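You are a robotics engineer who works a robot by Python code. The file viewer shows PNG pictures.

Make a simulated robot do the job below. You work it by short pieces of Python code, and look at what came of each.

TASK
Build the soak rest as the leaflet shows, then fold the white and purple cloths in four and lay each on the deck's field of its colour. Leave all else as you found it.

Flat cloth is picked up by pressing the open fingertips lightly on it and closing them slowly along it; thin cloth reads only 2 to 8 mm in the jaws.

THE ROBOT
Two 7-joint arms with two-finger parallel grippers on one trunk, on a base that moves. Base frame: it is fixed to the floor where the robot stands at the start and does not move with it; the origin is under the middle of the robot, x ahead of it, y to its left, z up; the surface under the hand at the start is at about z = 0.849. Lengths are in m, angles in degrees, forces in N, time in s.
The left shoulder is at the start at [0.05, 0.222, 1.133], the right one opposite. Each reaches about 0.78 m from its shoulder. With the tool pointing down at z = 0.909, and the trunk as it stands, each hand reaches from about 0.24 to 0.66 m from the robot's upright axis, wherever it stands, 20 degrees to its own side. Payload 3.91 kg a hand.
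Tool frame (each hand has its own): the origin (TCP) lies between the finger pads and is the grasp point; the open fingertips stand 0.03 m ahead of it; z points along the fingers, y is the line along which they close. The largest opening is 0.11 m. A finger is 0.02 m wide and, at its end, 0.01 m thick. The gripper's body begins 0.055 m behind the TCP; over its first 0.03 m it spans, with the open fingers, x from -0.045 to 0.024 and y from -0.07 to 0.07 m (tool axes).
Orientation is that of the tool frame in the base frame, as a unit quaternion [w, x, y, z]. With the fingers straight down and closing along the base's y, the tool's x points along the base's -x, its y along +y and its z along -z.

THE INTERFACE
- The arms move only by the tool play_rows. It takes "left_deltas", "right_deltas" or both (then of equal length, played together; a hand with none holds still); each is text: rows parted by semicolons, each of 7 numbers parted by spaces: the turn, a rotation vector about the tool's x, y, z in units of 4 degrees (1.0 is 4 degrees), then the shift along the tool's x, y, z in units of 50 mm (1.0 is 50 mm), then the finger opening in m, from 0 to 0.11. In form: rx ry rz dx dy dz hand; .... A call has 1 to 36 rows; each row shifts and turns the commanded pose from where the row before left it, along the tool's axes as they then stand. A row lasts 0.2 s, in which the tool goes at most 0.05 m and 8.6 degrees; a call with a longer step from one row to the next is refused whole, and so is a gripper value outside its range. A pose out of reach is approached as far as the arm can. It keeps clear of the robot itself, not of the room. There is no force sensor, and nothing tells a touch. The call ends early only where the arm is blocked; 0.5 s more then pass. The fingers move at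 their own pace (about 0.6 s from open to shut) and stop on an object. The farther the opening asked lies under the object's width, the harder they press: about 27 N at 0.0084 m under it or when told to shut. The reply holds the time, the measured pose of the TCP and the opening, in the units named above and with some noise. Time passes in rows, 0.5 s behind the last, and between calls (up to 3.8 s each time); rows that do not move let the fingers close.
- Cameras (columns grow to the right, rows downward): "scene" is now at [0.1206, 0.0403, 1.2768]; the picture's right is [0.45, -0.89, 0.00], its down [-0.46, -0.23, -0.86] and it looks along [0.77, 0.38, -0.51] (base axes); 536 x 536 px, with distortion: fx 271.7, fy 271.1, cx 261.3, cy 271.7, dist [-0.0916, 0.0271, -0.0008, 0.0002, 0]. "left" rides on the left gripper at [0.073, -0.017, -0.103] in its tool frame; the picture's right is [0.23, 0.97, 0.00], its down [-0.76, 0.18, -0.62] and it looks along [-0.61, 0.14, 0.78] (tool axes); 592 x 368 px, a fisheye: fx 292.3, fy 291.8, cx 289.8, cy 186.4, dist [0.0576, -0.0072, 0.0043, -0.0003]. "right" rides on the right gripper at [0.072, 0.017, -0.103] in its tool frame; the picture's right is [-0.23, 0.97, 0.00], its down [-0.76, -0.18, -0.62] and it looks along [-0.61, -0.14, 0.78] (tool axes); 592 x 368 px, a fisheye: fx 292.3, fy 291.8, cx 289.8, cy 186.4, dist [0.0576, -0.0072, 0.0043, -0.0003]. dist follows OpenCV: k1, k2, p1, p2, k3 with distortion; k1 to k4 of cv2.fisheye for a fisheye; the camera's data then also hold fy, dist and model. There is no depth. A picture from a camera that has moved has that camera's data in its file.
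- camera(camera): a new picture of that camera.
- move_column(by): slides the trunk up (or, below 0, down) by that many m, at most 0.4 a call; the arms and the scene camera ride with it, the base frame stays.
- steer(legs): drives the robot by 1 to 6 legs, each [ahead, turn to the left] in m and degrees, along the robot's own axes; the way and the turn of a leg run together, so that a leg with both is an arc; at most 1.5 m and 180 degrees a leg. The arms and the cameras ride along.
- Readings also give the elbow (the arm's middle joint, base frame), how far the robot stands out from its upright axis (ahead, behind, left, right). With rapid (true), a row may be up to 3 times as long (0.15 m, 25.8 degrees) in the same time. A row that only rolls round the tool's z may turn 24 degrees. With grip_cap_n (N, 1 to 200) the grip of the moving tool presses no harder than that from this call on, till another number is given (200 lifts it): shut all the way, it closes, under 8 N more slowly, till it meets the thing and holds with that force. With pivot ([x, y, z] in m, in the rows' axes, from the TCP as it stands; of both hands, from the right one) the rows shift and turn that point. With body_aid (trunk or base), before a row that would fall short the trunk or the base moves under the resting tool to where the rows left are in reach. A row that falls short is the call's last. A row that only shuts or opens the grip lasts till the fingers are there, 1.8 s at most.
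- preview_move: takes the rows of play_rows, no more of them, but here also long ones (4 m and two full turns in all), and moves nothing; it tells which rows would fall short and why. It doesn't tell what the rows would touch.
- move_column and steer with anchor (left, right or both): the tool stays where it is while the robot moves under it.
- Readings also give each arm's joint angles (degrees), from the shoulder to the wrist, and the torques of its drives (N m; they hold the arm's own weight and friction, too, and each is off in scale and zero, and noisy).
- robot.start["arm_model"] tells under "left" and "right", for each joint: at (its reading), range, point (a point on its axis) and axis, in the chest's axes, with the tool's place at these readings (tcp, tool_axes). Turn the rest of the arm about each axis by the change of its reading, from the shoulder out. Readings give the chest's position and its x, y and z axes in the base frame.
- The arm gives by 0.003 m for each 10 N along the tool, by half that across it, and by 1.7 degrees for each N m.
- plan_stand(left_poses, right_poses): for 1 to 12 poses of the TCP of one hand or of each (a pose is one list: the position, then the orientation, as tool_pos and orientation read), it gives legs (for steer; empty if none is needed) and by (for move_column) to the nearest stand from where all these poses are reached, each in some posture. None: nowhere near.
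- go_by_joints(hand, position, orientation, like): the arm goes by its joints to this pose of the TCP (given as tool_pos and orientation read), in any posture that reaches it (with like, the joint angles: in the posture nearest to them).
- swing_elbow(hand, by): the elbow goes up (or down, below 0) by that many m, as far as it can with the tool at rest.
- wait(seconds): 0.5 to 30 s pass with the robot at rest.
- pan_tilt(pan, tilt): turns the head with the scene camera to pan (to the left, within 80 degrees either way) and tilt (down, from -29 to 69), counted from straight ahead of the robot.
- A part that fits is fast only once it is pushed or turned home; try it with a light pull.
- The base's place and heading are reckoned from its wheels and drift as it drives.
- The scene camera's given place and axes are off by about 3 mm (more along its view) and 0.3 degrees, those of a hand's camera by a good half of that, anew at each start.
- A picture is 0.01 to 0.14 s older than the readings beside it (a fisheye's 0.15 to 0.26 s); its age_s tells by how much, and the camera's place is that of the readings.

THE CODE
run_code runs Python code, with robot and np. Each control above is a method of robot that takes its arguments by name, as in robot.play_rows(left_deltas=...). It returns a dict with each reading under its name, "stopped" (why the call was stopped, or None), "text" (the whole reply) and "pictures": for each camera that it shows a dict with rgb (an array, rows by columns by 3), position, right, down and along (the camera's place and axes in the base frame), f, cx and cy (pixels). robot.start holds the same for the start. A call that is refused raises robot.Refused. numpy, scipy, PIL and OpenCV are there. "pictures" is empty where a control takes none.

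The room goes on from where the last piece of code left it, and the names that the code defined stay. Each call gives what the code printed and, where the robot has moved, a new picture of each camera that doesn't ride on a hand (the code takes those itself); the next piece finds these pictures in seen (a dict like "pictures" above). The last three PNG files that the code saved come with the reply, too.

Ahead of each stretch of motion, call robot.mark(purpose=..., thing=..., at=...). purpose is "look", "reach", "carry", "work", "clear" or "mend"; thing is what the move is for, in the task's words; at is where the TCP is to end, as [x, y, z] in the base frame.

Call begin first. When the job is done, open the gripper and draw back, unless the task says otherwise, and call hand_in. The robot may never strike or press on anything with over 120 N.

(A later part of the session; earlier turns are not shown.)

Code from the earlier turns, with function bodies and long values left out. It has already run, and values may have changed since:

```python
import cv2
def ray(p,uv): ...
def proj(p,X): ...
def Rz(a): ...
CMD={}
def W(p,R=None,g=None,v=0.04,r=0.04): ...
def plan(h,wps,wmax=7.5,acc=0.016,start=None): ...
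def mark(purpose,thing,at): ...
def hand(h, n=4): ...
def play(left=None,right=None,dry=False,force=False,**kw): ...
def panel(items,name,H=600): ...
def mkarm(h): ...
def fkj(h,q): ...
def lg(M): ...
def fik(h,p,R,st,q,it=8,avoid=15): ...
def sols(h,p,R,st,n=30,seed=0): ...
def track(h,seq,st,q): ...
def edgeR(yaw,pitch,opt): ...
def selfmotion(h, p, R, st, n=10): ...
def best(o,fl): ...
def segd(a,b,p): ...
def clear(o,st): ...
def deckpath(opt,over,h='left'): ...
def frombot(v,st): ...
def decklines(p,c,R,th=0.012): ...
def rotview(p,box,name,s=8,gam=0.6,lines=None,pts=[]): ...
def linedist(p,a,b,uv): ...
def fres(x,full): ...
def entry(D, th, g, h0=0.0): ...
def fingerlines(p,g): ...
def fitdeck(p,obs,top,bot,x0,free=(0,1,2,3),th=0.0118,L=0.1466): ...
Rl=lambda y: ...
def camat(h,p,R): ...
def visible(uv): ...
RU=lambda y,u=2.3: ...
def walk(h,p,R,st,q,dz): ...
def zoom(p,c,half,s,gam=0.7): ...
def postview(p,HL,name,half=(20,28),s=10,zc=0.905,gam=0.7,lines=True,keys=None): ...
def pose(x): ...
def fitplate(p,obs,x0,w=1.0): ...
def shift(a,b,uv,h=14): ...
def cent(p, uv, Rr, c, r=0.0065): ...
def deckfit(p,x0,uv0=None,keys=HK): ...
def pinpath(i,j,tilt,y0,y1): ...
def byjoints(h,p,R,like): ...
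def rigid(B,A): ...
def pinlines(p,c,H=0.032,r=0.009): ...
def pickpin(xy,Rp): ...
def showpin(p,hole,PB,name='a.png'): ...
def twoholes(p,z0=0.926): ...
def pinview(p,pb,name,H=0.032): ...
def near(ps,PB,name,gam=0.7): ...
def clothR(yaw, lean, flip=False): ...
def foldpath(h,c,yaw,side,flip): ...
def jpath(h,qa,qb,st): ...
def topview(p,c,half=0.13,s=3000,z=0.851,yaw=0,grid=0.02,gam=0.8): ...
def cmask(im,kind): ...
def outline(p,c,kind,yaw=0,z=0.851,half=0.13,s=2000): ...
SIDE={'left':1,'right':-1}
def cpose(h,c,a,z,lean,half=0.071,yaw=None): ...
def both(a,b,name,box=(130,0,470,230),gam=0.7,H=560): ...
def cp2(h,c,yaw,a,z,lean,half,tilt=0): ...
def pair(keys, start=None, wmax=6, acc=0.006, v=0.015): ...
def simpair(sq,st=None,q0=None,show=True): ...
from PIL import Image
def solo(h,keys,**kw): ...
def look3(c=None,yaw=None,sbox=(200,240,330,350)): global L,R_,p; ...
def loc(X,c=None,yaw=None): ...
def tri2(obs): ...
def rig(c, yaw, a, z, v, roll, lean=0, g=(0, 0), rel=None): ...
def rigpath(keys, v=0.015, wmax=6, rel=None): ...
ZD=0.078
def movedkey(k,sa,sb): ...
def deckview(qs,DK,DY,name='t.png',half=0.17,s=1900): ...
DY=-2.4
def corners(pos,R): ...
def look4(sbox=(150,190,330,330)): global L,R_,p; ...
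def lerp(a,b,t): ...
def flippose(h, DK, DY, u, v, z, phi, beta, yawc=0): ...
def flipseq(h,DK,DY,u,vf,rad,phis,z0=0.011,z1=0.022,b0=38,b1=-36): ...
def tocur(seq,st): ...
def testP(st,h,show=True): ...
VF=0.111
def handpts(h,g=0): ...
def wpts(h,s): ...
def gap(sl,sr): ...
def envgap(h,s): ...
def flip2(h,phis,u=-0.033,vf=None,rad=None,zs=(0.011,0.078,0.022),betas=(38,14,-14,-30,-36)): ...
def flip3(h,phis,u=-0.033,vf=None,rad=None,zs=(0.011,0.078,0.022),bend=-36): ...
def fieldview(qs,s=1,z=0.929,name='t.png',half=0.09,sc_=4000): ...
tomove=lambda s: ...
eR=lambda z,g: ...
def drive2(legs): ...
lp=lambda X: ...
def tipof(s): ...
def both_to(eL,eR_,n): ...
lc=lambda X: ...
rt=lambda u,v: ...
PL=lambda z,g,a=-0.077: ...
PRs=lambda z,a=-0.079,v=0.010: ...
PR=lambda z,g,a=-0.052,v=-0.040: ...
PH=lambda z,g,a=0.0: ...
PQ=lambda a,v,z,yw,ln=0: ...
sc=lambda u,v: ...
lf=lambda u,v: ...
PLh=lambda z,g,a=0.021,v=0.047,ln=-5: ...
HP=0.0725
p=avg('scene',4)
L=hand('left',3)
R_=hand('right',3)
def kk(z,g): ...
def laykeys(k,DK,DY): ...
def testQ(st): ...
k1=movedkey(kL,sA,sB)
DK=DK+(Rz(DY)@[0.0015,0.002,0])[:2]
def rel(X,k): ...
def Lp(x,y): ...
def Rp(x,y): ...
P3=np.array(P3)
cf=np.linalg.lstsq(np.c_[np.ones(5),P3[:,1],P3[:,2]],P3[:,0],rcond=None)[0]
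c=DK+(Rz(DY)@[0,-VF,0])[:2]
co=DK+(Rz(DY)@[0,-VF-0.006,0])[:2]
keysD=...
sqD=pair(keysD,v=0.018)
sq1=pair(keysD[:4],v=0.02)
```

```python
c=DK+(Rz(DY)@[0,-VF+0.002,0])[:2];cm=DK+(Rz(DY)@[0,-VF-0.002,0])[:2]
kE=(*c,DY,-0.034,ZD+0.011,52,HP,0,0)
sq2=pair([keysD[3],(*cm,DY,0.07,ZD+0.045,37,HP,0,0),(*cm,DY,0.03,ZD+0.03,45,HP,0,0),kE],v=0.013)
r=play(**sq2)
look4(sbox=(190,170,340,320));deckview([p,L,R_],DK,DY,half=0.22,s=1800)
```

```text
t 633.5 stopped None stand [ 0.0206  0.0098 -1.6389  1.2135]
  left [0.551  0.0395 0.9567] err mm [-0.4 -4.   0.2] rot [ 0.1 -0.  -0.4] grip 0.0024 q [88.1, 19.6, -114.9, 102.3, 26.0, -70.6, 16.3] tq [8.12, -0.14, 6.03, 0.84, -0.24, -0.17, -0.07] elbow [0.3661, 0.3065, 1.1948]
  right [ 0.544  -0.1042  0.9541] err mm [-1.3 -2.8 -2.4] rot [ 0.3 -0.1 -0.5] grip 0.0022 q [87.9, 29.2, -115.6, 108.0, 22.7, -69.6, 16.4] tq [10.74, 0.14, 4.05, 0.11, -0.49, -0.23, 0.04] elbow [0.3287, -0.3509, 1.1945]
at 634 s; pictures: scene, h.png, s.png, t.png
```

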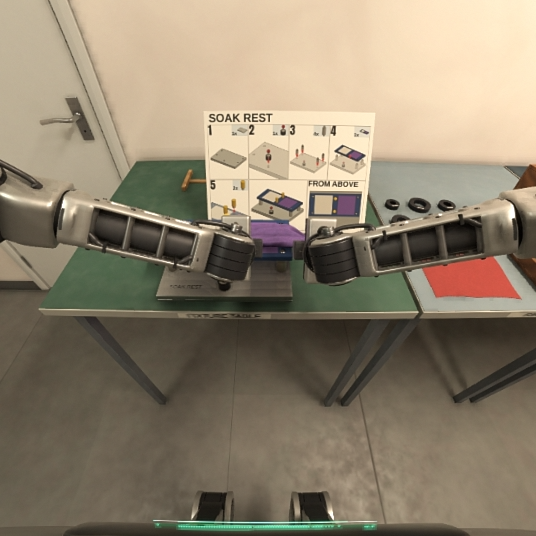

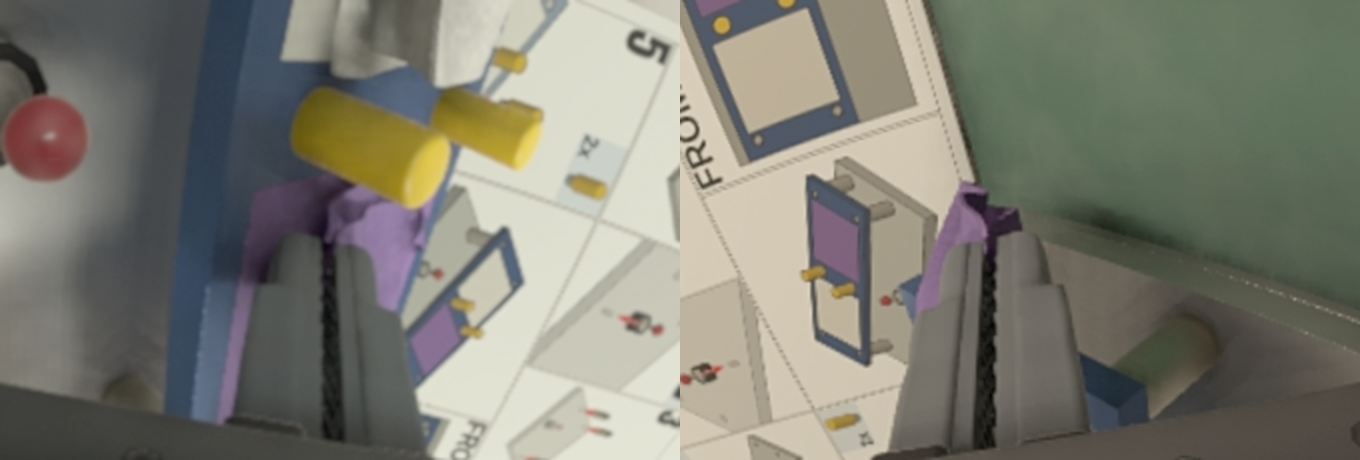

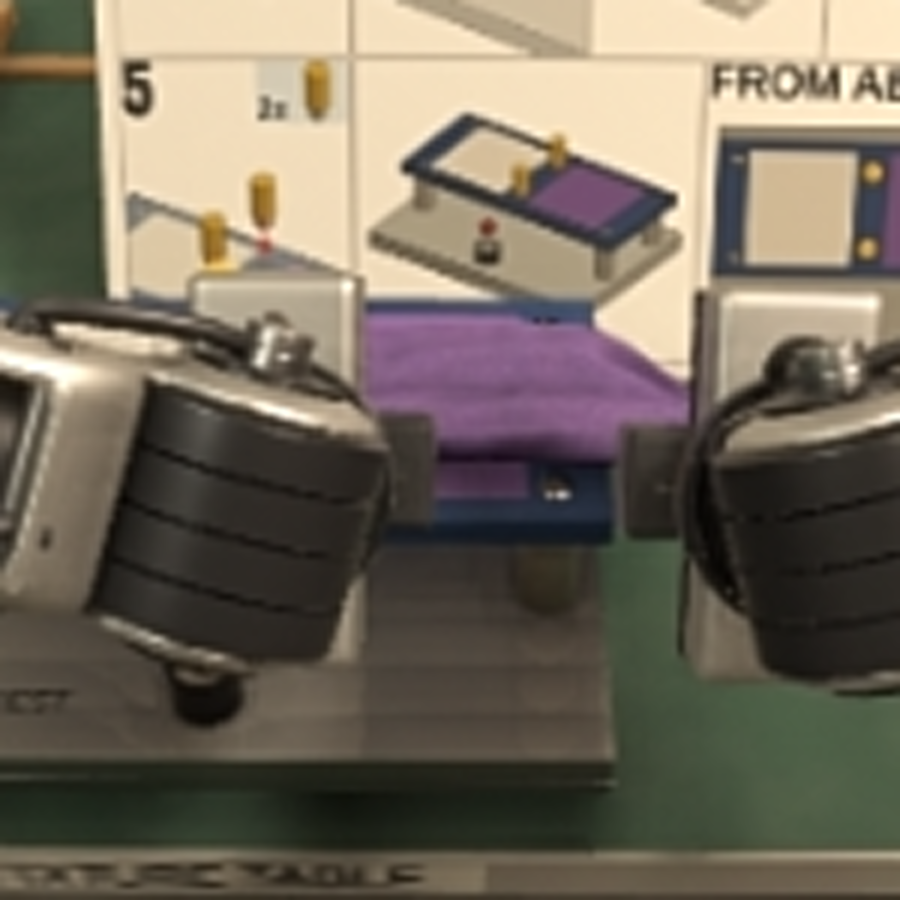

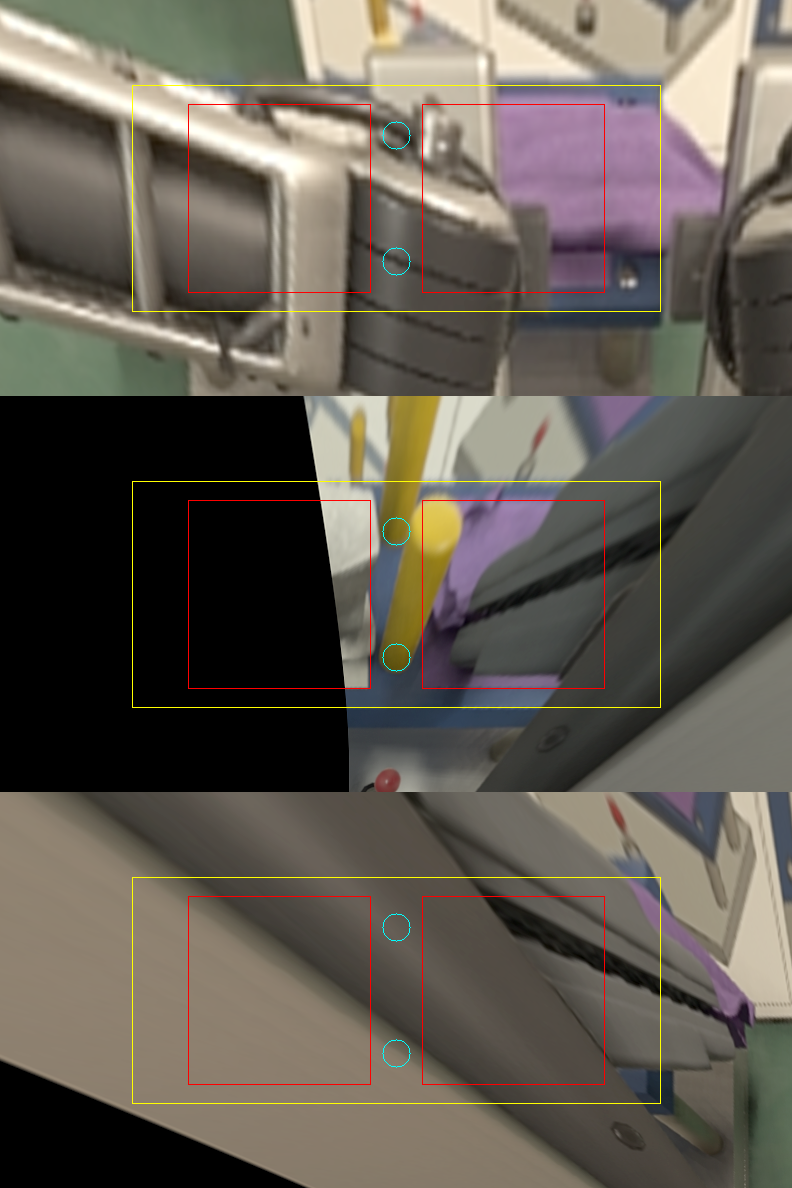

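```python
UF=-0.039;VP=0.106
c=DK+(Rz(DY)@[0,-VP,0])[:2];kF=(*c,DY,UF,ZD+0.011,52,HP,0,0)
eL=cp2('left',c,DY,UF,ZD+0.011,52,HP,0)+(0,);eR=cp2('right',c,DY,UF,ZD+0.011,52,HP,0)+(0,)
phs=[2,6,12,19,26,33,40,47,54,61,68,75,81,86,89]
fl=flip3('right',phs,u=UF,vf=VP,rad=HP)
print(np.round(flip3('right',[0],u=UF,vf=VP,rad=HP)[0][0]-eR[0],4),np.round(np.degrees(lg(flip3('right',[0],u=UF,vf=VP,rad=HP)[0][1].T@eR[1])),1))
print([gap(eL,s) for s in fl]);print(envgap('left',eL),{k:min(envgap('right',s)[k] for s in fl) for k in ('deck','pin','sty','plate')})
mid=lambda h,e:(0.5*(CMD[h][0]+e[0]),e[1],0)
sL=[mid('left',eL),eL];sR=[mid('right',eR),eR]+fl
simpair({'left':sL+[eL]*len(fl),'right':sR});play(left=sL,right=sR,dry=True)
```

```text
[ 0. -0.  0.] [0. 0. 0.]
[0.051, 0.044, 0.036, 0.028, 0.023, 0.025, 0.024, 0.022, 0.021, 0.021, 0.02, 0.022, 0.022, 0.022, 0.022]
{'deck': 0.002, 'pin': 0.015, 'sty': 0.024, 'plate': 0.059} {'deck': 0.023, 'pin': 0.097, 'sty': 0.104, 'plate': 0.06}
   left 17 err 0.0 marg 32 min [  88   21 -115  103   25  -71   17] max [  88   21 -115  104   26  -71   17] wrist r 0.38
   right 17 err 0.0 marg 6 min [  88   11 -141  104  -38  -98  -41] max [  91   28 -115  109   23  -68   16] wrist r 0.33
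   forearm gap 0.125
17 rows; every row is in reach
at 634 s; pictures: scene
```

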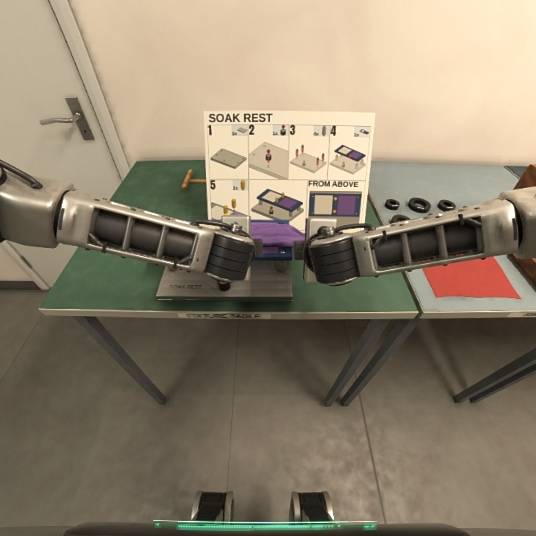

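```python
mark('work','purple cloth',fl[-1][0])
r=play(left=sL,right=sR)
look4(sbox=(190,170,340,320))
```

```text
Traceback (most recent call last):
  File "code291", line 2, in <module>
    r=play(left=sL,right=sR)
  File "code23", line 11, in play
    r=_play(**sq,**kw)
  File "code12", line 56, in play
    r=note(robot.play_rows(**{h+'_deltas':rows(h,v[i:i+36]) for h,v in sq.items()},**kw))
           ~~~~~~~~~~~~~~~^^^^^^^^^^^^^^^^^^^^^^^^^^^^^^^^^^^^^^^^^^^^^^^^^^^^^^^^^^^^^^
Refused: row 6 steps farther than a row can; nothing moved
at 634 s; pictures: scene
```

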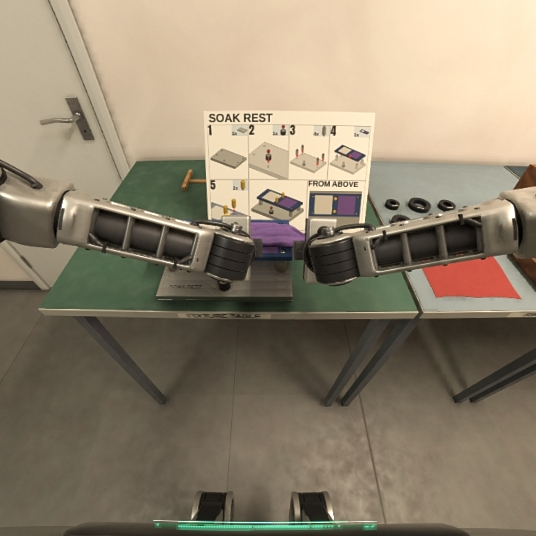

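```python
phs=[2,6,11.5,17,22.5,28,34,40,46,52,58,64,70,76,82,86.5,89]
fl=flip3('right',phs,u=UF,vf=VP,rad=HP);sR=[mid('right',eR),eR]+fl
print(max(np.degrees(np.linalg.norm(lg(a[1].T@b[1]))) for a,b in zip(sR,sR[1:])))
r=play(left=sL,right=sR)
look4(sbox=(190,170,340,320))
```

```text
7.766307348494539
t 637.8 stopped None stand [ 0.0201  0.01   -1.6331  1.2118]
  left [0.5459 0.0435 0.9565] err mm [-0.6 -3.2  0. ] rot [ 0.1 -0.  -0.4] grip 0.0024 q [88.2, 20.5, -115.0, 103.8, 25.6, -71.2, 16.6] tq [8.06, 0.02, 5.66, 0.7, 0.08, -0.2, -0.05] elbow [0.3623, 0.3109, 1.1946]
  right [ 0.5391 -0.0449  1.0041] err mm [-1.2 -3.3 -0.6] rot [ 0.3 -0.1 -0.5] grip 0.0022 q [85.4, 29.6, -128.0, 107.2, -40.5, -64.5, -47.0] tq [10.22, -0.24, 3.73, 0.73, -0.56, -0.79, 0.04] elbow [0.3239, -0.3566, 1.179]
at 638 s; pictures: scene, h.png, s.png
```

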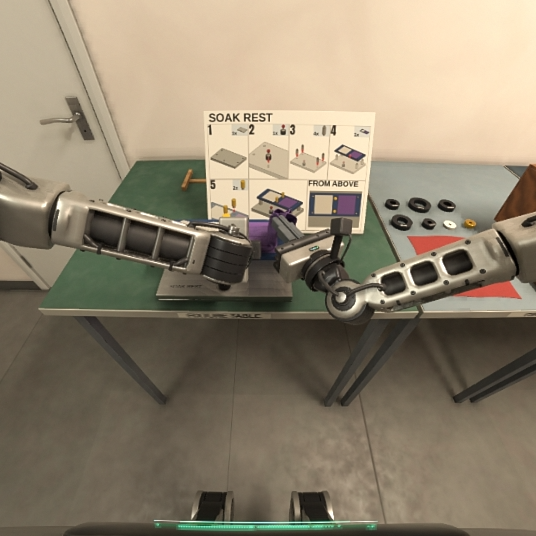

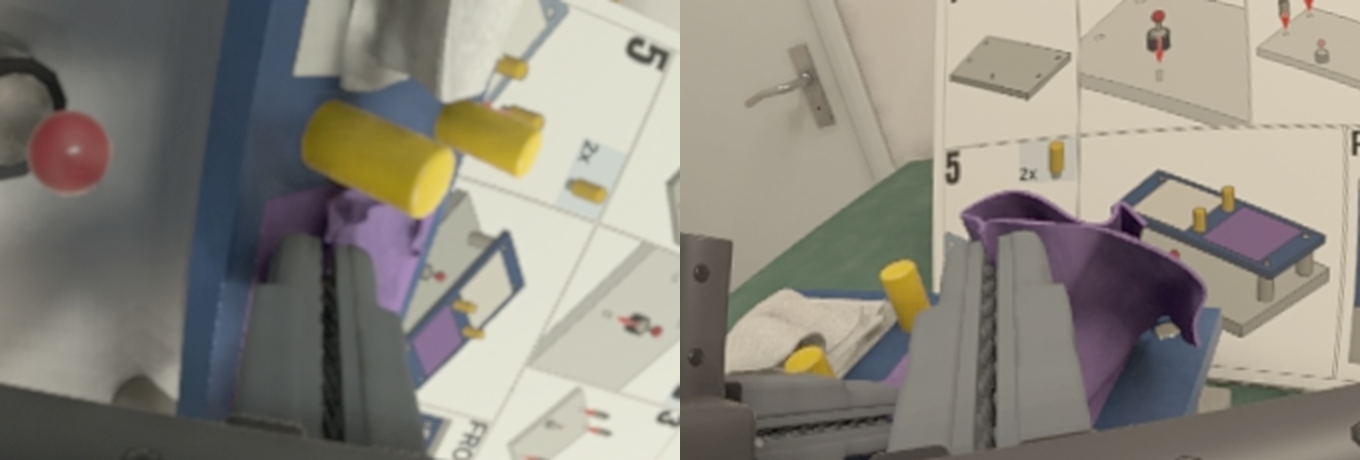

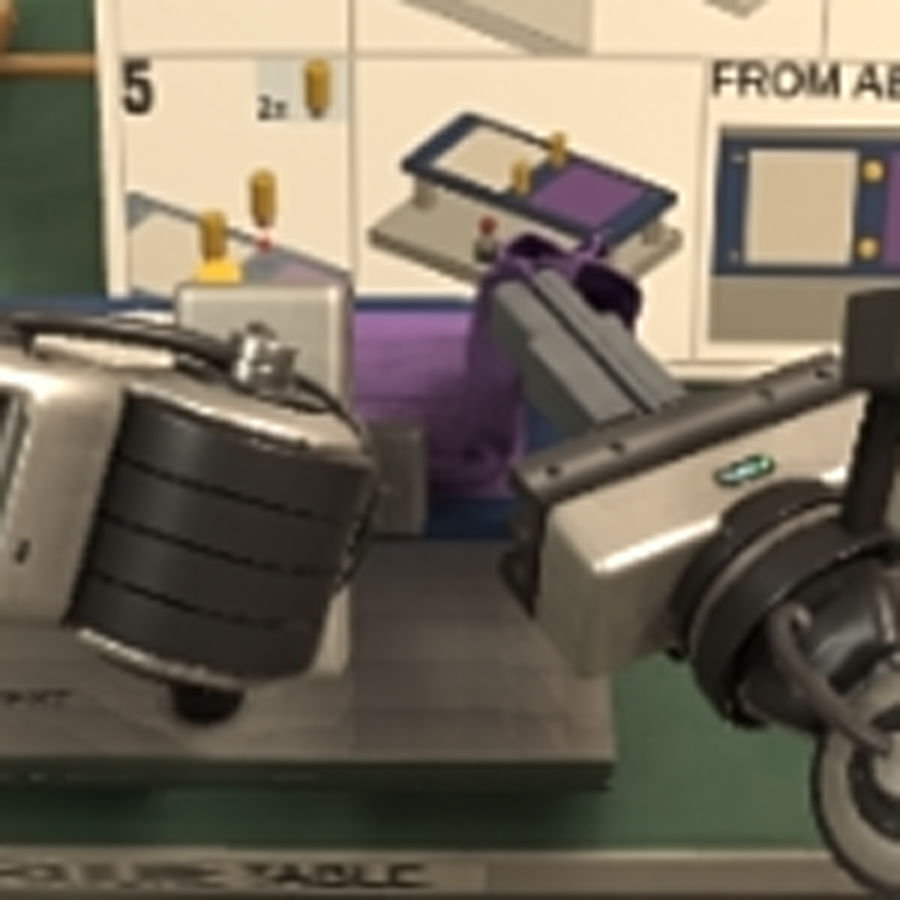

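```python
def dk(X): return np.round((X-[*DK,0.927])@Rz(DY),4)
for obs in ([(R_,351,101.5),(p,290,209.5)],[(R_,388.5,172.5),(p,295.3,224.2)],[(R_,392,145),(p,296.5,219)],[(R_,272,107),(p,272,214)]):
    X,e=tri2(obs);print(dk(X),e)
print('tip',dk(tipof(CMD['right'])))
panel([(R_,(240,60,420,240),0.6),(p,(250,195,310,255),0.6)],'h.png',H=800)
```

```text
[-0.0265 -0.1387  0.0927] [array([ 1.1, -2.7]), array([-0.3,  0.7])]
[-0.025  -0.1531  0.054 ] [array([ 0.5, -5.1]), array([-0. ,  1.3])]
[-0.0206 -0.1546  0.0661] [array([ 0.5, -1.8]), array([-0.1,  0.4])]
[-0.0423 -0.1041  0.0956] [array([-0.5,  1.7]), array([ 0.1, -0.4])]
tip [-0.039  -0.1073  0.0779]
at 638 s; pictures: h.png
```

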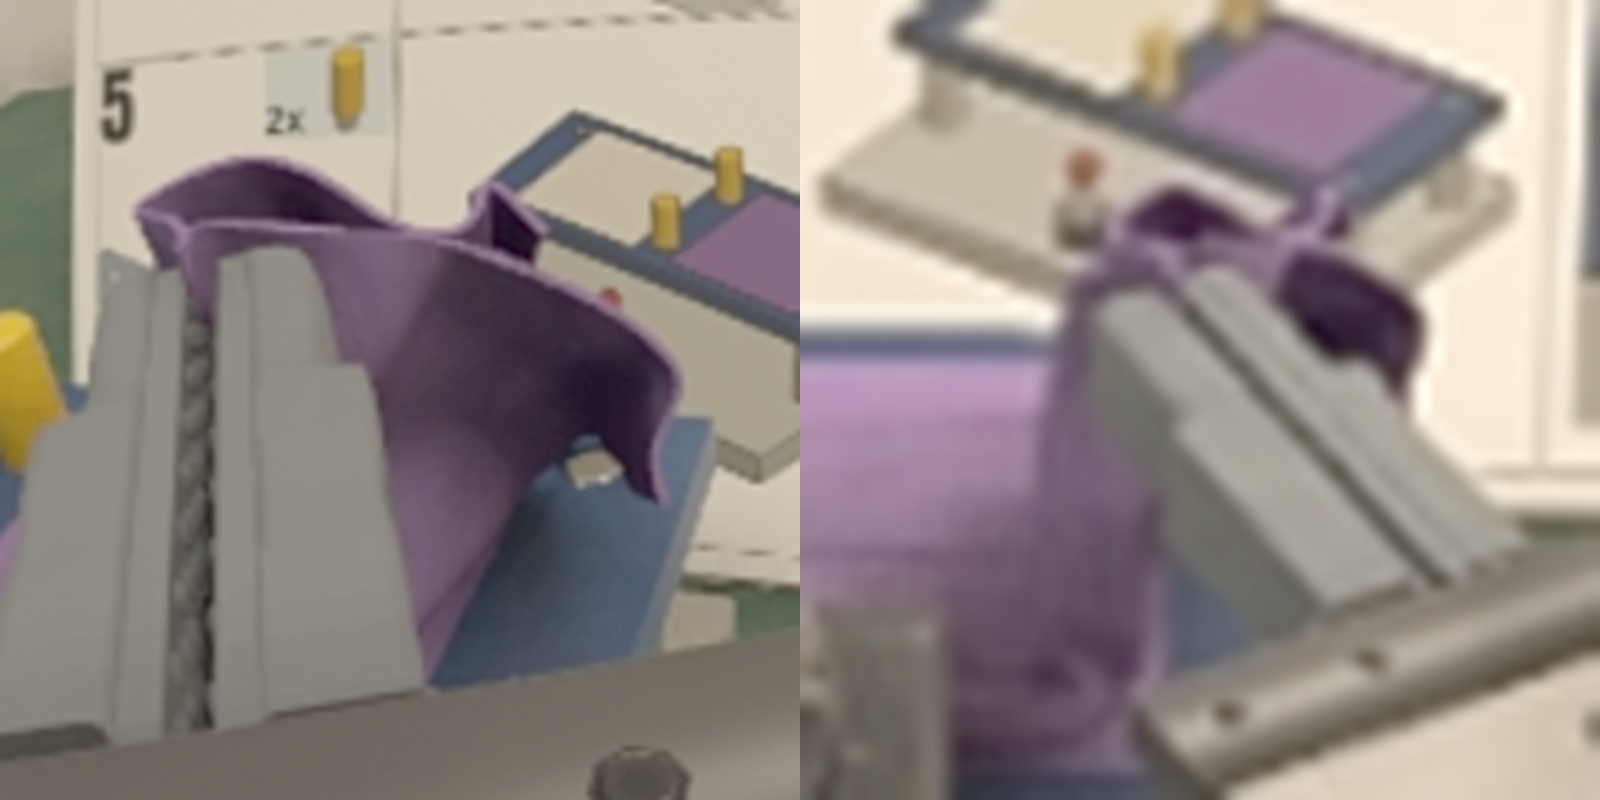

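```python
def wd(u,v,z): return np.array([*DK,0.927])+Rz(DY)@[u,v,z]
for q,n in ((R_,'R'),(p,'S'),(L,'L')):
    print(n,dk(np.array(q['position'])),[np.round(proj(q,wd(*x)),1) for x in ((.063,-.1465,0),(-.063,-.1465,0),(.035,0,.03),(-.039,-.107,.088))])
for q,uv in ((R_,(351,101.5)),(p,(290,209.5)),(R_,(388.5,172.5)),(R_,(392,145)),(p,(296.5,219)),(p,(295.3,224.2))):
    d=ray(q,uv)[0]@Rz(DY);o=dk(np.array(q['position']));print(uv,[np.round(o+d*(u-o[0])/d[0],3) for u in (-0.03,-0.01,0.01,0.03)])
Image.fromarray(R_['rgb']).resize((1184,736),Image.LANCZOS).save('h.png')
```

```text
R [-0.1454 -0.1865  0.1458] [array([408.3, 157.1]), array([362.2, 282.4]), array([243.8, 135.7]), array([284. , 119.3])]
S [-0.468  -0.09    0.4034] [array([288. , 220.4]), array([291.1, 257.1]), array([225. , 216.7]), array([273.5, 215.8])]
L [-0.1546  0.0388  0.0808] [array([316.2, 200.9]), array([223.9, 272.5]), array([391.2,  77.9]), array([359.4, 301.2])]
(351, 101.5) [array([-0.03 , -0.139,  0.093]), array([-0.01 , -0.131,  0.084]), array([ 0.01 , -0.123,  0.075]), array([ 0.03 , -0.115,  0.065])]
(290, 209.5) [array([-0.03 , -0.139,  0.097]), array([-0.01 , -0.141,  0.083]), array([ 0.01 , -0.143,  0.069]), array([ 0.03 , -0.145,  0.055])]
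(388.5, 172.5) [array([-0.03 , -0.154,  0.054]), array([-0.01 , -0.148,  0.039]), array([ 0.01 , -0.143,  0.023]), array([ 0.03 , -0.137,  0.007])]
(392, 145) [array([-0.03 , -0.157,  0.071]), array([-0.01 , -0.152,  0.058]), array([ 0.01 , -0.146,  0.045]), array([ 0.03 , -0.141,  0.032])]
(296.5, 219) [array([-0.03 , -0.153,  0.074]), array([-0.01 , -0.156,  0.059]), array([ 0.01 , -0.159,  0.044]), array([ 0.03 , -0.162,  0.029])]
(295.3, 224.2) [array([-0.03 , -0.152,  0.061]), array([-0.01 , -0.155,  0.046]), array([ 0.01 , -0.158,  0.03 ]), array([ 0.03 , -0.161,  0.014])]
at 638 s; pictures: h.png
```

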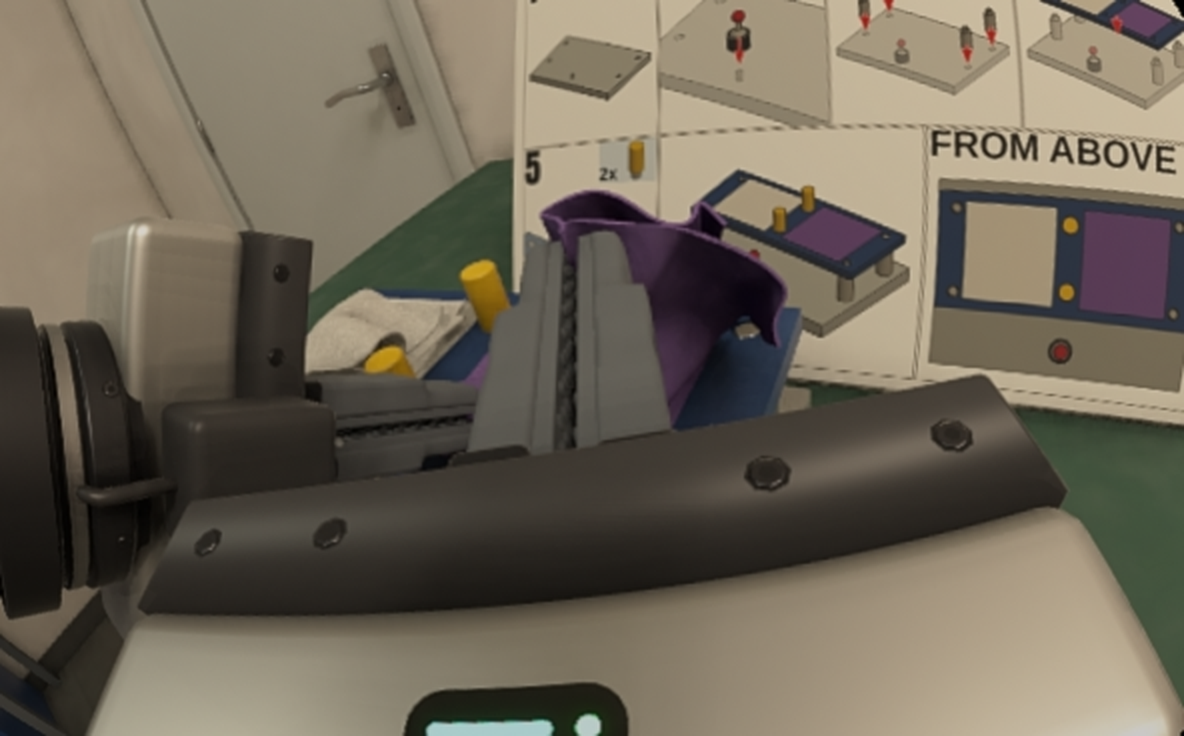

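```python
eL=(CMD['left'][0].copy(),CMD['left'][1].copy());ax=eL[1][:,2];upv=np.array([0,0,1.])
rel_=[(eL[0]+upv*0.002,eL[1],0.009),(eL[0]+upv*0.0035,eL[1],0.016),(eL[0]+upv*0.0035,eL[1],0.016)]
p1=eL[0]+upv*0.0035-0.042*ax
Rw=cp2('left',DK,DY,0,0,35,0,0)[1];pw=wd(-0.11,0.17,0.10)-0.03*Rw[:,2]
away=plan('left',[W(p1,eL[1],0.016,v=0.018,r=0.02),W(pw,Rw,0.016,v=0.04)],start=rel_[-1])
sL=rel_+away
print(len(sL),[envgap('left',s) for s in sL[2::2]])
n0=len(rel_)+7
phs=[91,95,100,106,112,118,124,130,136,142,147,151,153]
fl=flip3('right',phs,u=UF,vf=VP,rad=HP);cur=(CMD['right'][0],CMD['right'][1],0)
sR=[cur]*n0+fl;sLp=sL+[sL[-1]]*(len(sR)-len(sL))
print([gap(a,b) for a,b in zip(sLp,sR)])
endR=flippose('right',DK,DY,-0.035,-0.029,0.019,178,-35,yawc=5)+(0,)
print(gap(sL[-1],endR),envgap('right',endR),[envgap('right',s) for s in fl[-1:]])
simpair({'left':sLp,'right':sR});play(left=sLp,right=sR,dry=True)
```

```text
13 [{'deck': 0.0, 'pin': 0.015, 'sty': 0.019, 'plate': 0.057}, {'deck': 0.02, 'pin': 0.022, 'sty': 0.026, 'plate': 0.074}, {'deck': 0.052, 'pin': 0.046, 'sty': 0.045, 'plate': 0.098}, {'deck': 0.078, 'pin': 0.099, 'sty': 0.094, 'plate': 0.12}, {'deck': 0.1, 'pin': 0.157, 'sty': 0.151, 'plate': 0.139}, {'deck': 0.11, 'pin': 0.18, 'sty': 0.174, 'plate': 0.146}]
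[0.023, 0.023, 0.023, 0.022, 0.023, 0.04, 0.076, 0.113, 0.15, 0.186, 0.21, 0.221, 0.222, 0.214, 0.207, 0.2, 0.194, 0.177, 0.16, 0.144, 0.131, 0.123, 0.119]
0.082 {'deck': 0.01, 'pin': 0.011, 'sty': 0.03, 'plate': 0.067} [{'deck': 0.036, 'pin': 0.025, 'sty': 0.061, 'plate': 0.093}]
   left 23 err 0.0 marg 18 min [  89   21 -117  104   26  -76  -23] max [ 112   65 -114  126   62  -63   17] wrist r 0.35
   right 23 err 0.0 marg 12 min [  86    2 -135  102  -40  -64 -112] max [ 108   29 -128  109   24  -55  -47] wrist r 0.37
   forearm gap 0.197
23 rows; every row is in reach
at 638 s; pictures: scene
```

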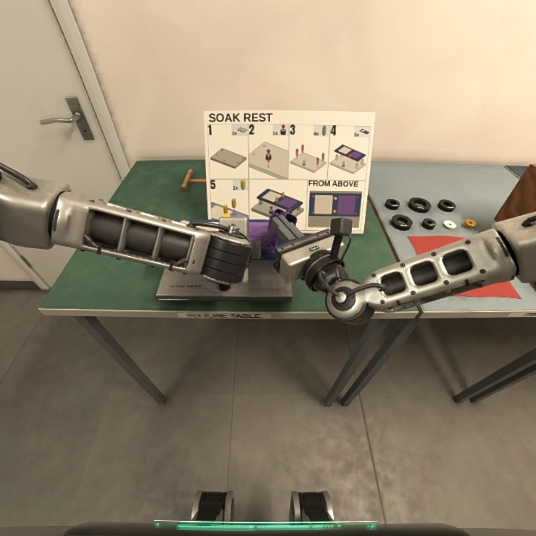

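```python
rel_=[(eL[0]+upv*0.002,eL[1],0.009),(eL[0]+upv*0.0045,eL[1],0.016),(eL[0]+upv*0.0045,eL[1],0.016)]
p1=eL[0]+upv*0.0045-0.042*ax
pw=wd(-0.09,0.14,0.09)-0.03*Rw[:,2]
sL=rel_+plan('left',[W(p1,eL[1],0.016,v=0.016,r=0.02),W(pw,Rw,0.016,v=0.04)],start=rel_[-1])
print(gap(sL[-1],endR),min(envgap('left',s)['pin'] for s in sL))
mark('clear','purple cloth',pw)
r=play(left=sL)
look4(sbox=(190,170,340,320));fieldview([p,R_],-1)
```

```text
0.047 0.015
t 640.6 stopped None stand [ 0.0203  0.01   -1.6331  1.2119]
  left [0.508  0.2186 1.0416] err mm [-1.2 -3.3  0. ] rot [ 0.1 -0.5 -0.4] grip 0.0164 q [109.0, 56.8, -115.7, 121.2, 59.0, -62.1, -16.9] tq [7.26, -2.43, 8.18, -0.37, -0.86, 0.05, 0.03] elbow [0.2553, 0.4634, 1.263]
at 641 s; pictures: scene, h.png, s.png, t.png
```

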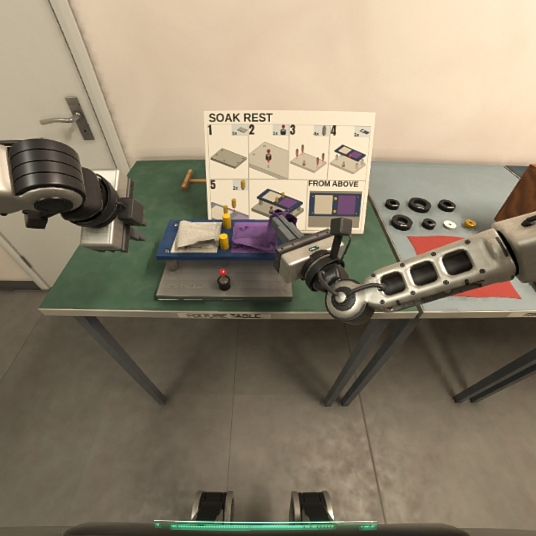

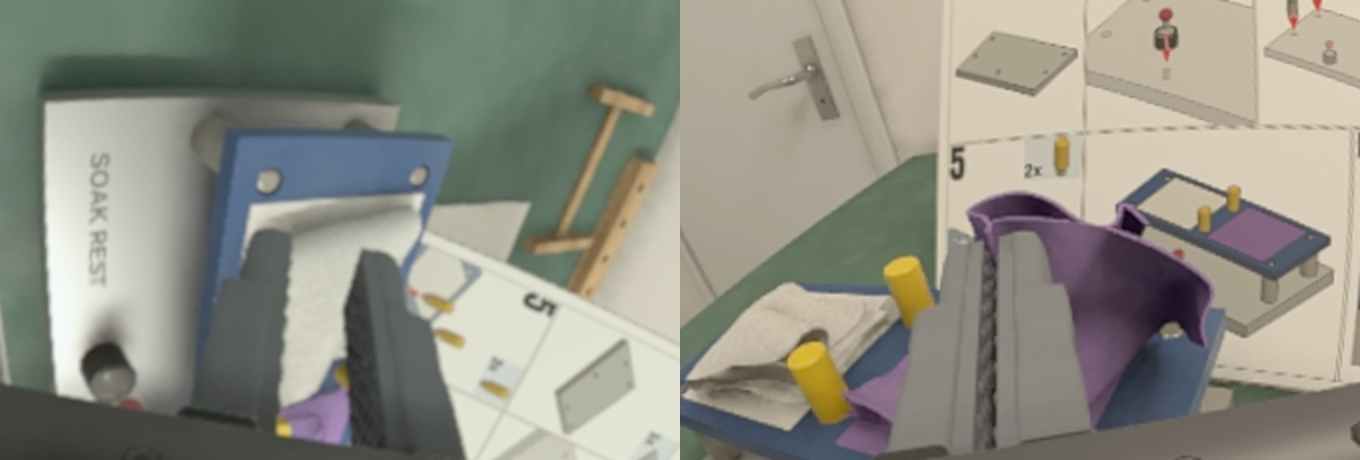

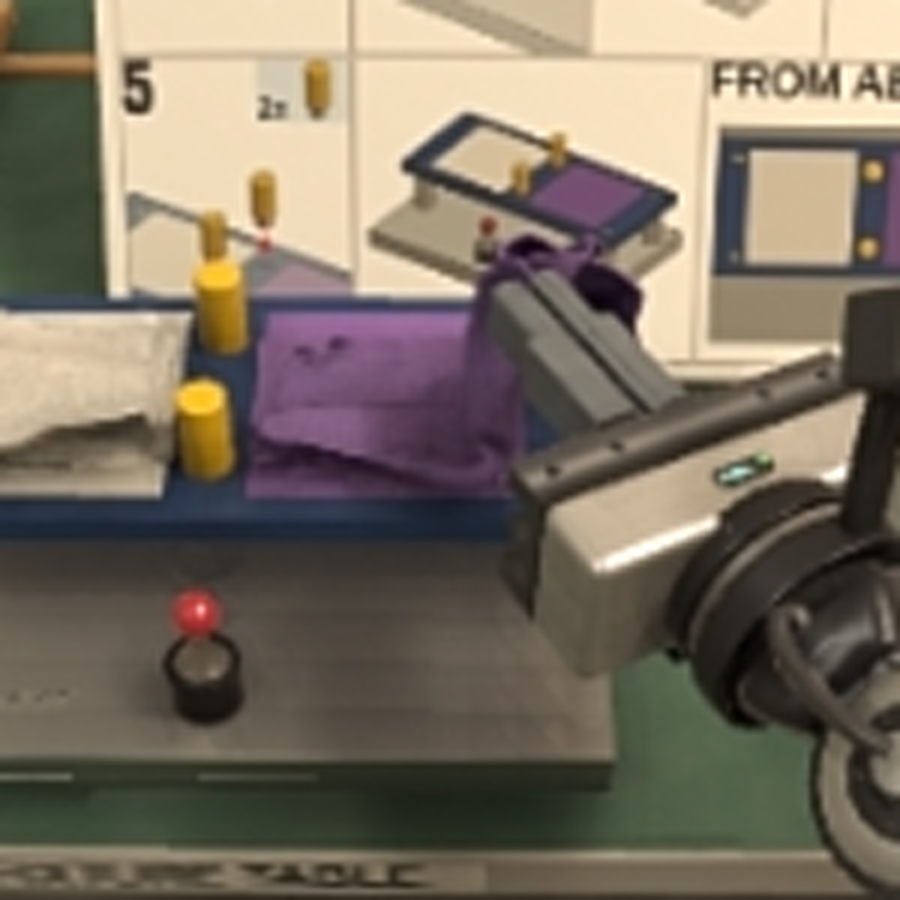

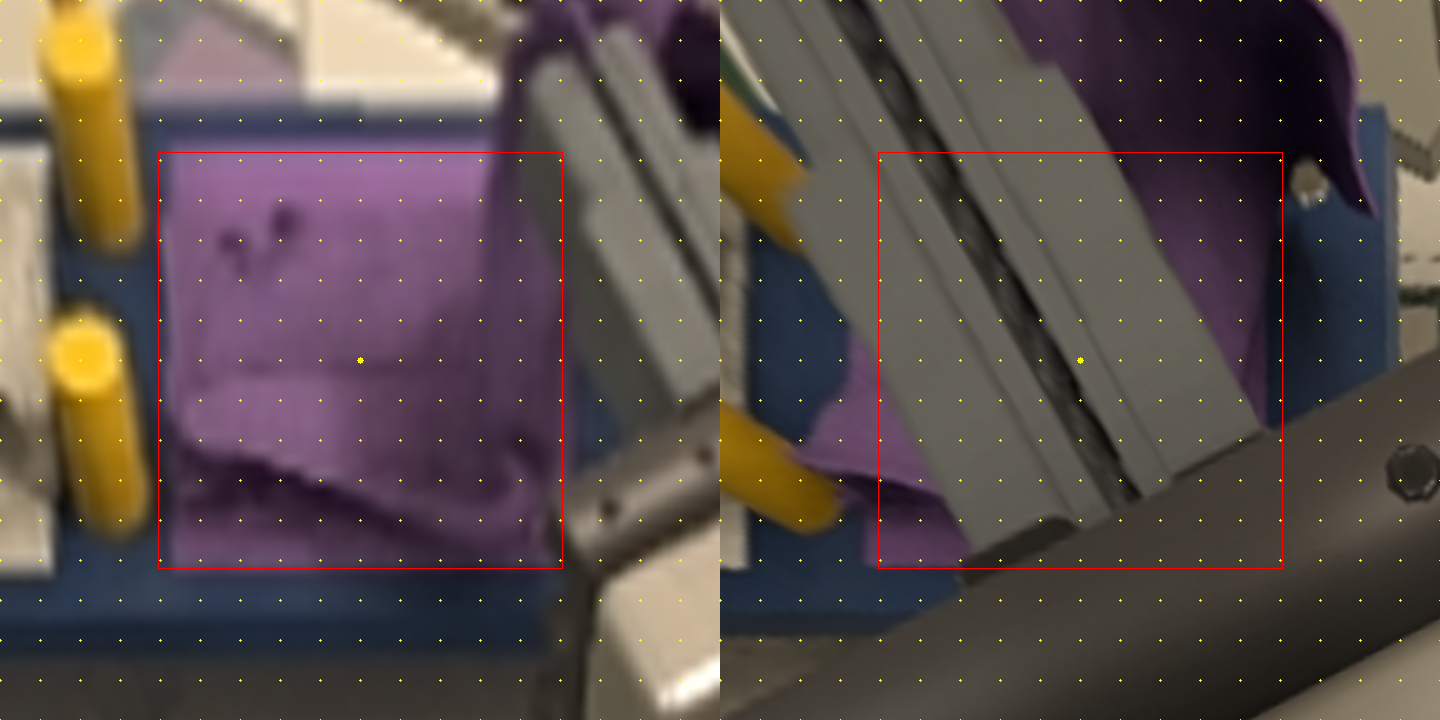

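```python
fl=flip3('right',[92,97,103,110,117,124,131,138,144,149,152],u=UF,vf=VP,rad=HP)
mark('work','purple cloth',endR[0])
r=play(right=fl)
look4(sbox=(190,170,340,320))
```

```text
t 643.0 stopped None stand [ 0.0203  0.0102 -1.6331  1.209 ]
  right [0.5443 0.0282 0.9917] err mm [-0.6 -2.   0.3] rot [ 0.5 -0.1 -0.6] grip 0.0018 q [101.9, 7.8, -127.6, 102.7, 21.4, -58.7, -118.5] tq [10.17, 0.28, 3.64, -1.62, -0.49, -0.69, 0.03] elbow [0.3545, -0.2441, 1.2592]
at 643 s; pictures: scene, h.png, s.png
```

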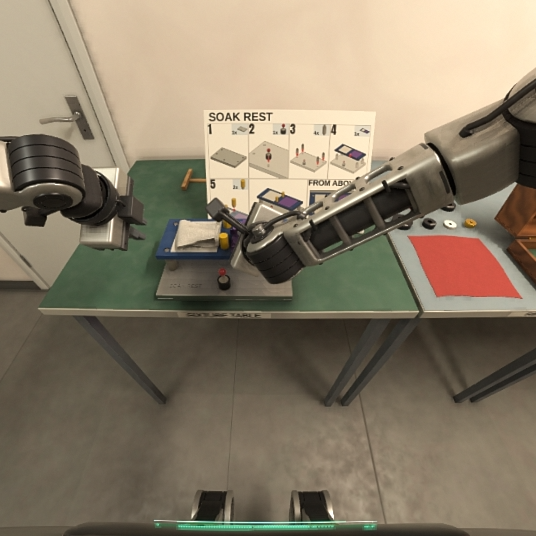

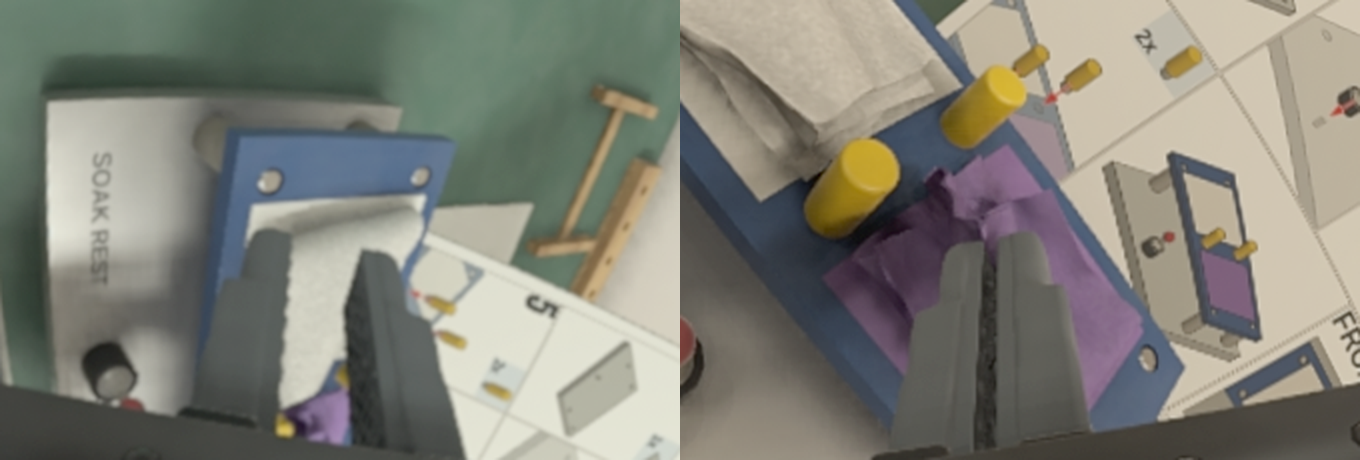

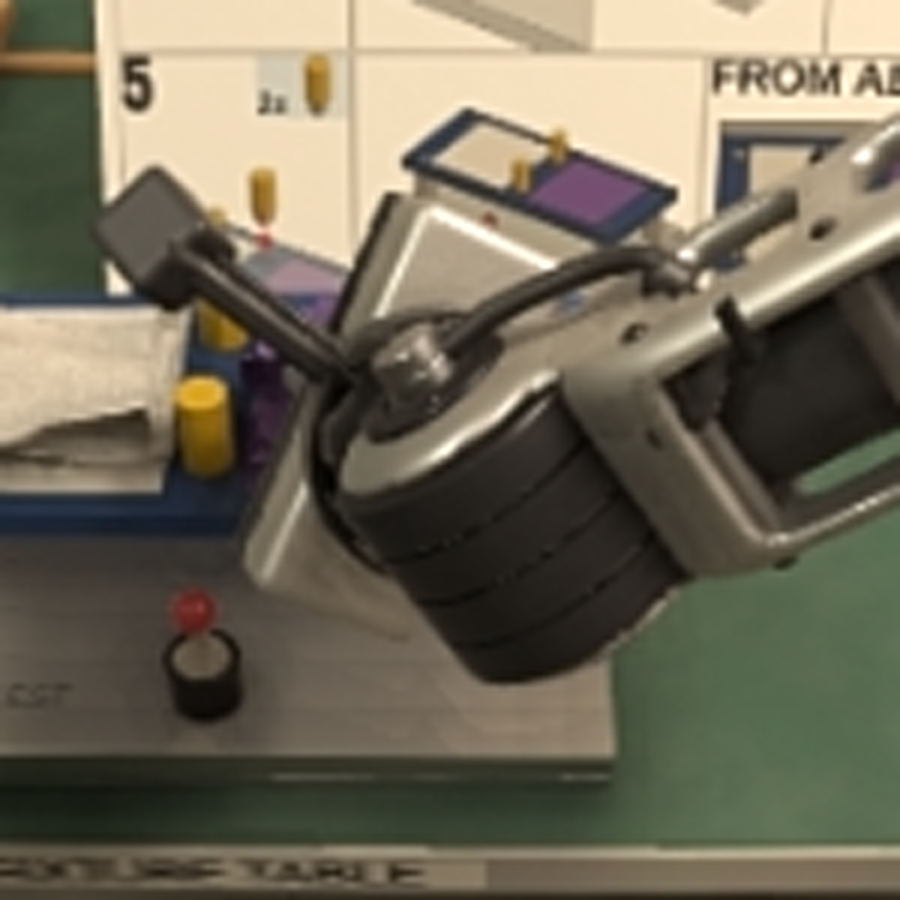

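```python
R_=hand('right',10);panel([(R_,(180,40,390,230),0.6)],'h.png',H=950)
fieldview([R_],-1,z=0.932,sc_=5000);print(dk(tipof(CMD['right'])),dk(np.array(R_['position'])))
```

```text
[-0.039  -0.042   0.0492] [-0.1364 -0.022   0.1601]
at 643 s; pictures: h.png, t.png
```

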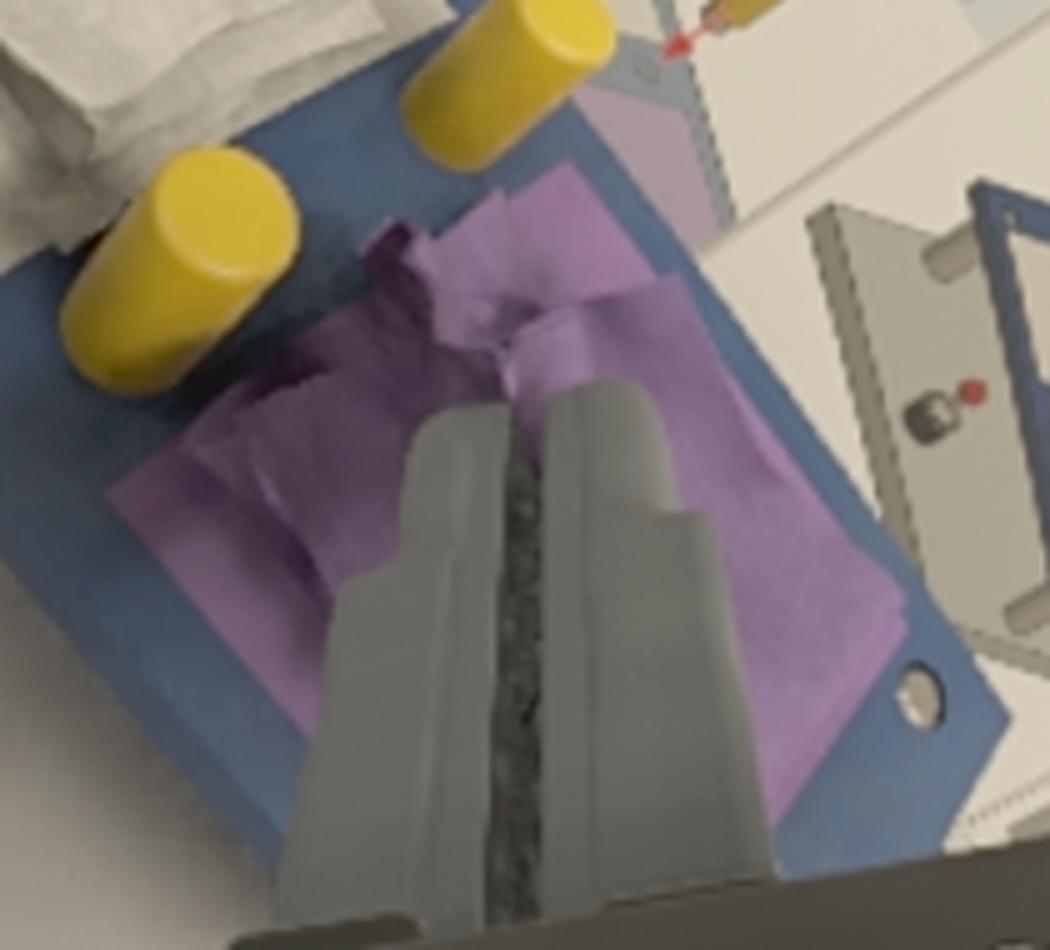

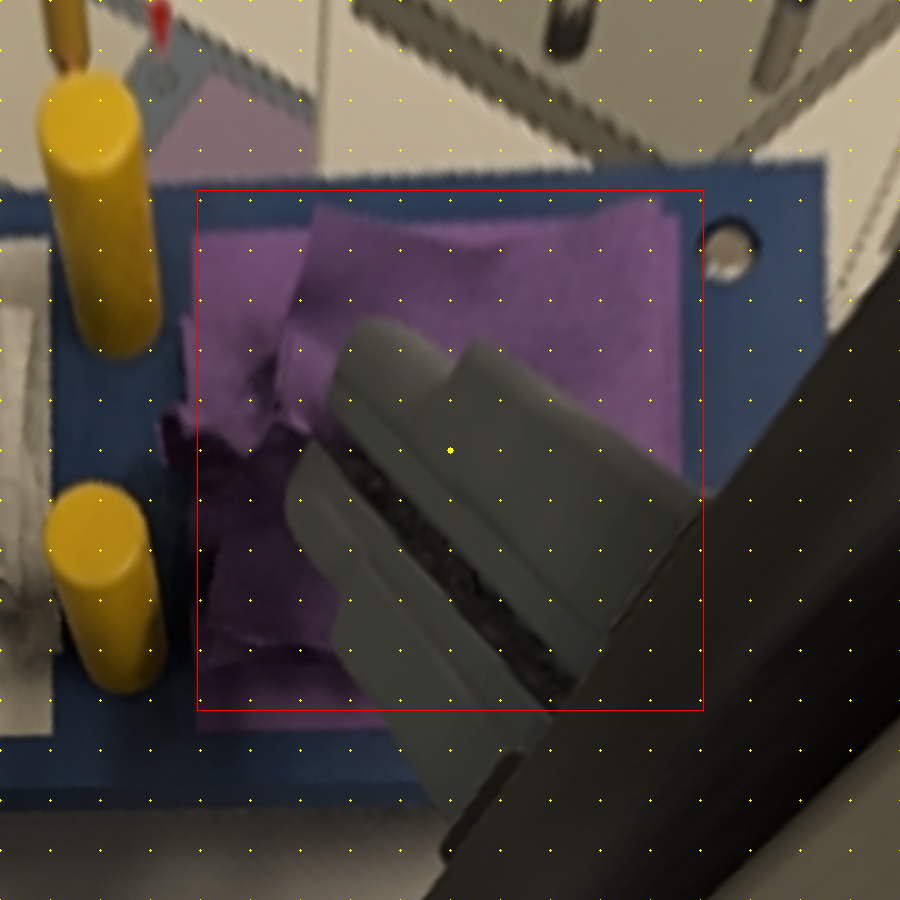

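```python
ks=[(-0.0385,-0.0385,0.045,156,-35,0.7),(-0.0375,-0.034,0.037,163,-35,2),(-0.0365,-0.031,0.029,170,-35,3.5),(-0.036,-0.030,0.022,175.5,-35,4.5),(-0.036,-0.030,0.019,178,-35,5)]
fl=[flippose('right',DK,DY,*k[:5],yawc=k[5])+(0,) for k in ks]
print([envgap('right',s) for s in fl[-2:]],gap(CMD['left']+(0.016,),fl[-1]))
r=play(right=fl)
R_=hand('right',8);panel([(R_,(180,40,390,230),0.6)],'h.png',H=950)
```

```text
[{'deck': 0.012, 'pin': 0.012, 'sty': 0.033, 'plate': 0.069}, {'deck': 0.01, 'pin': 0.012, 'sty': 0.03, 'plate': 0.067}] 0.048
t 644.5 stopped None stand [ 0.0216  0.0094 -1.6331  1.2114]
  right [0.5482 0.0461 0.9632] err mm [-0.5 -1.3  0. ] rot [ 0.3 -0.  -0.5] grip 0.0018 q [102.0, -5.0, -131.3, 92.0, 37.6, -62.0, -144.0] tq [10.25, 0.9, 3.11, -1.79, -0.45, -0.75, 0.08] elbow [0.3539, -0.18, 1.2617]
at 644 s; pictures: scene, h.png
```

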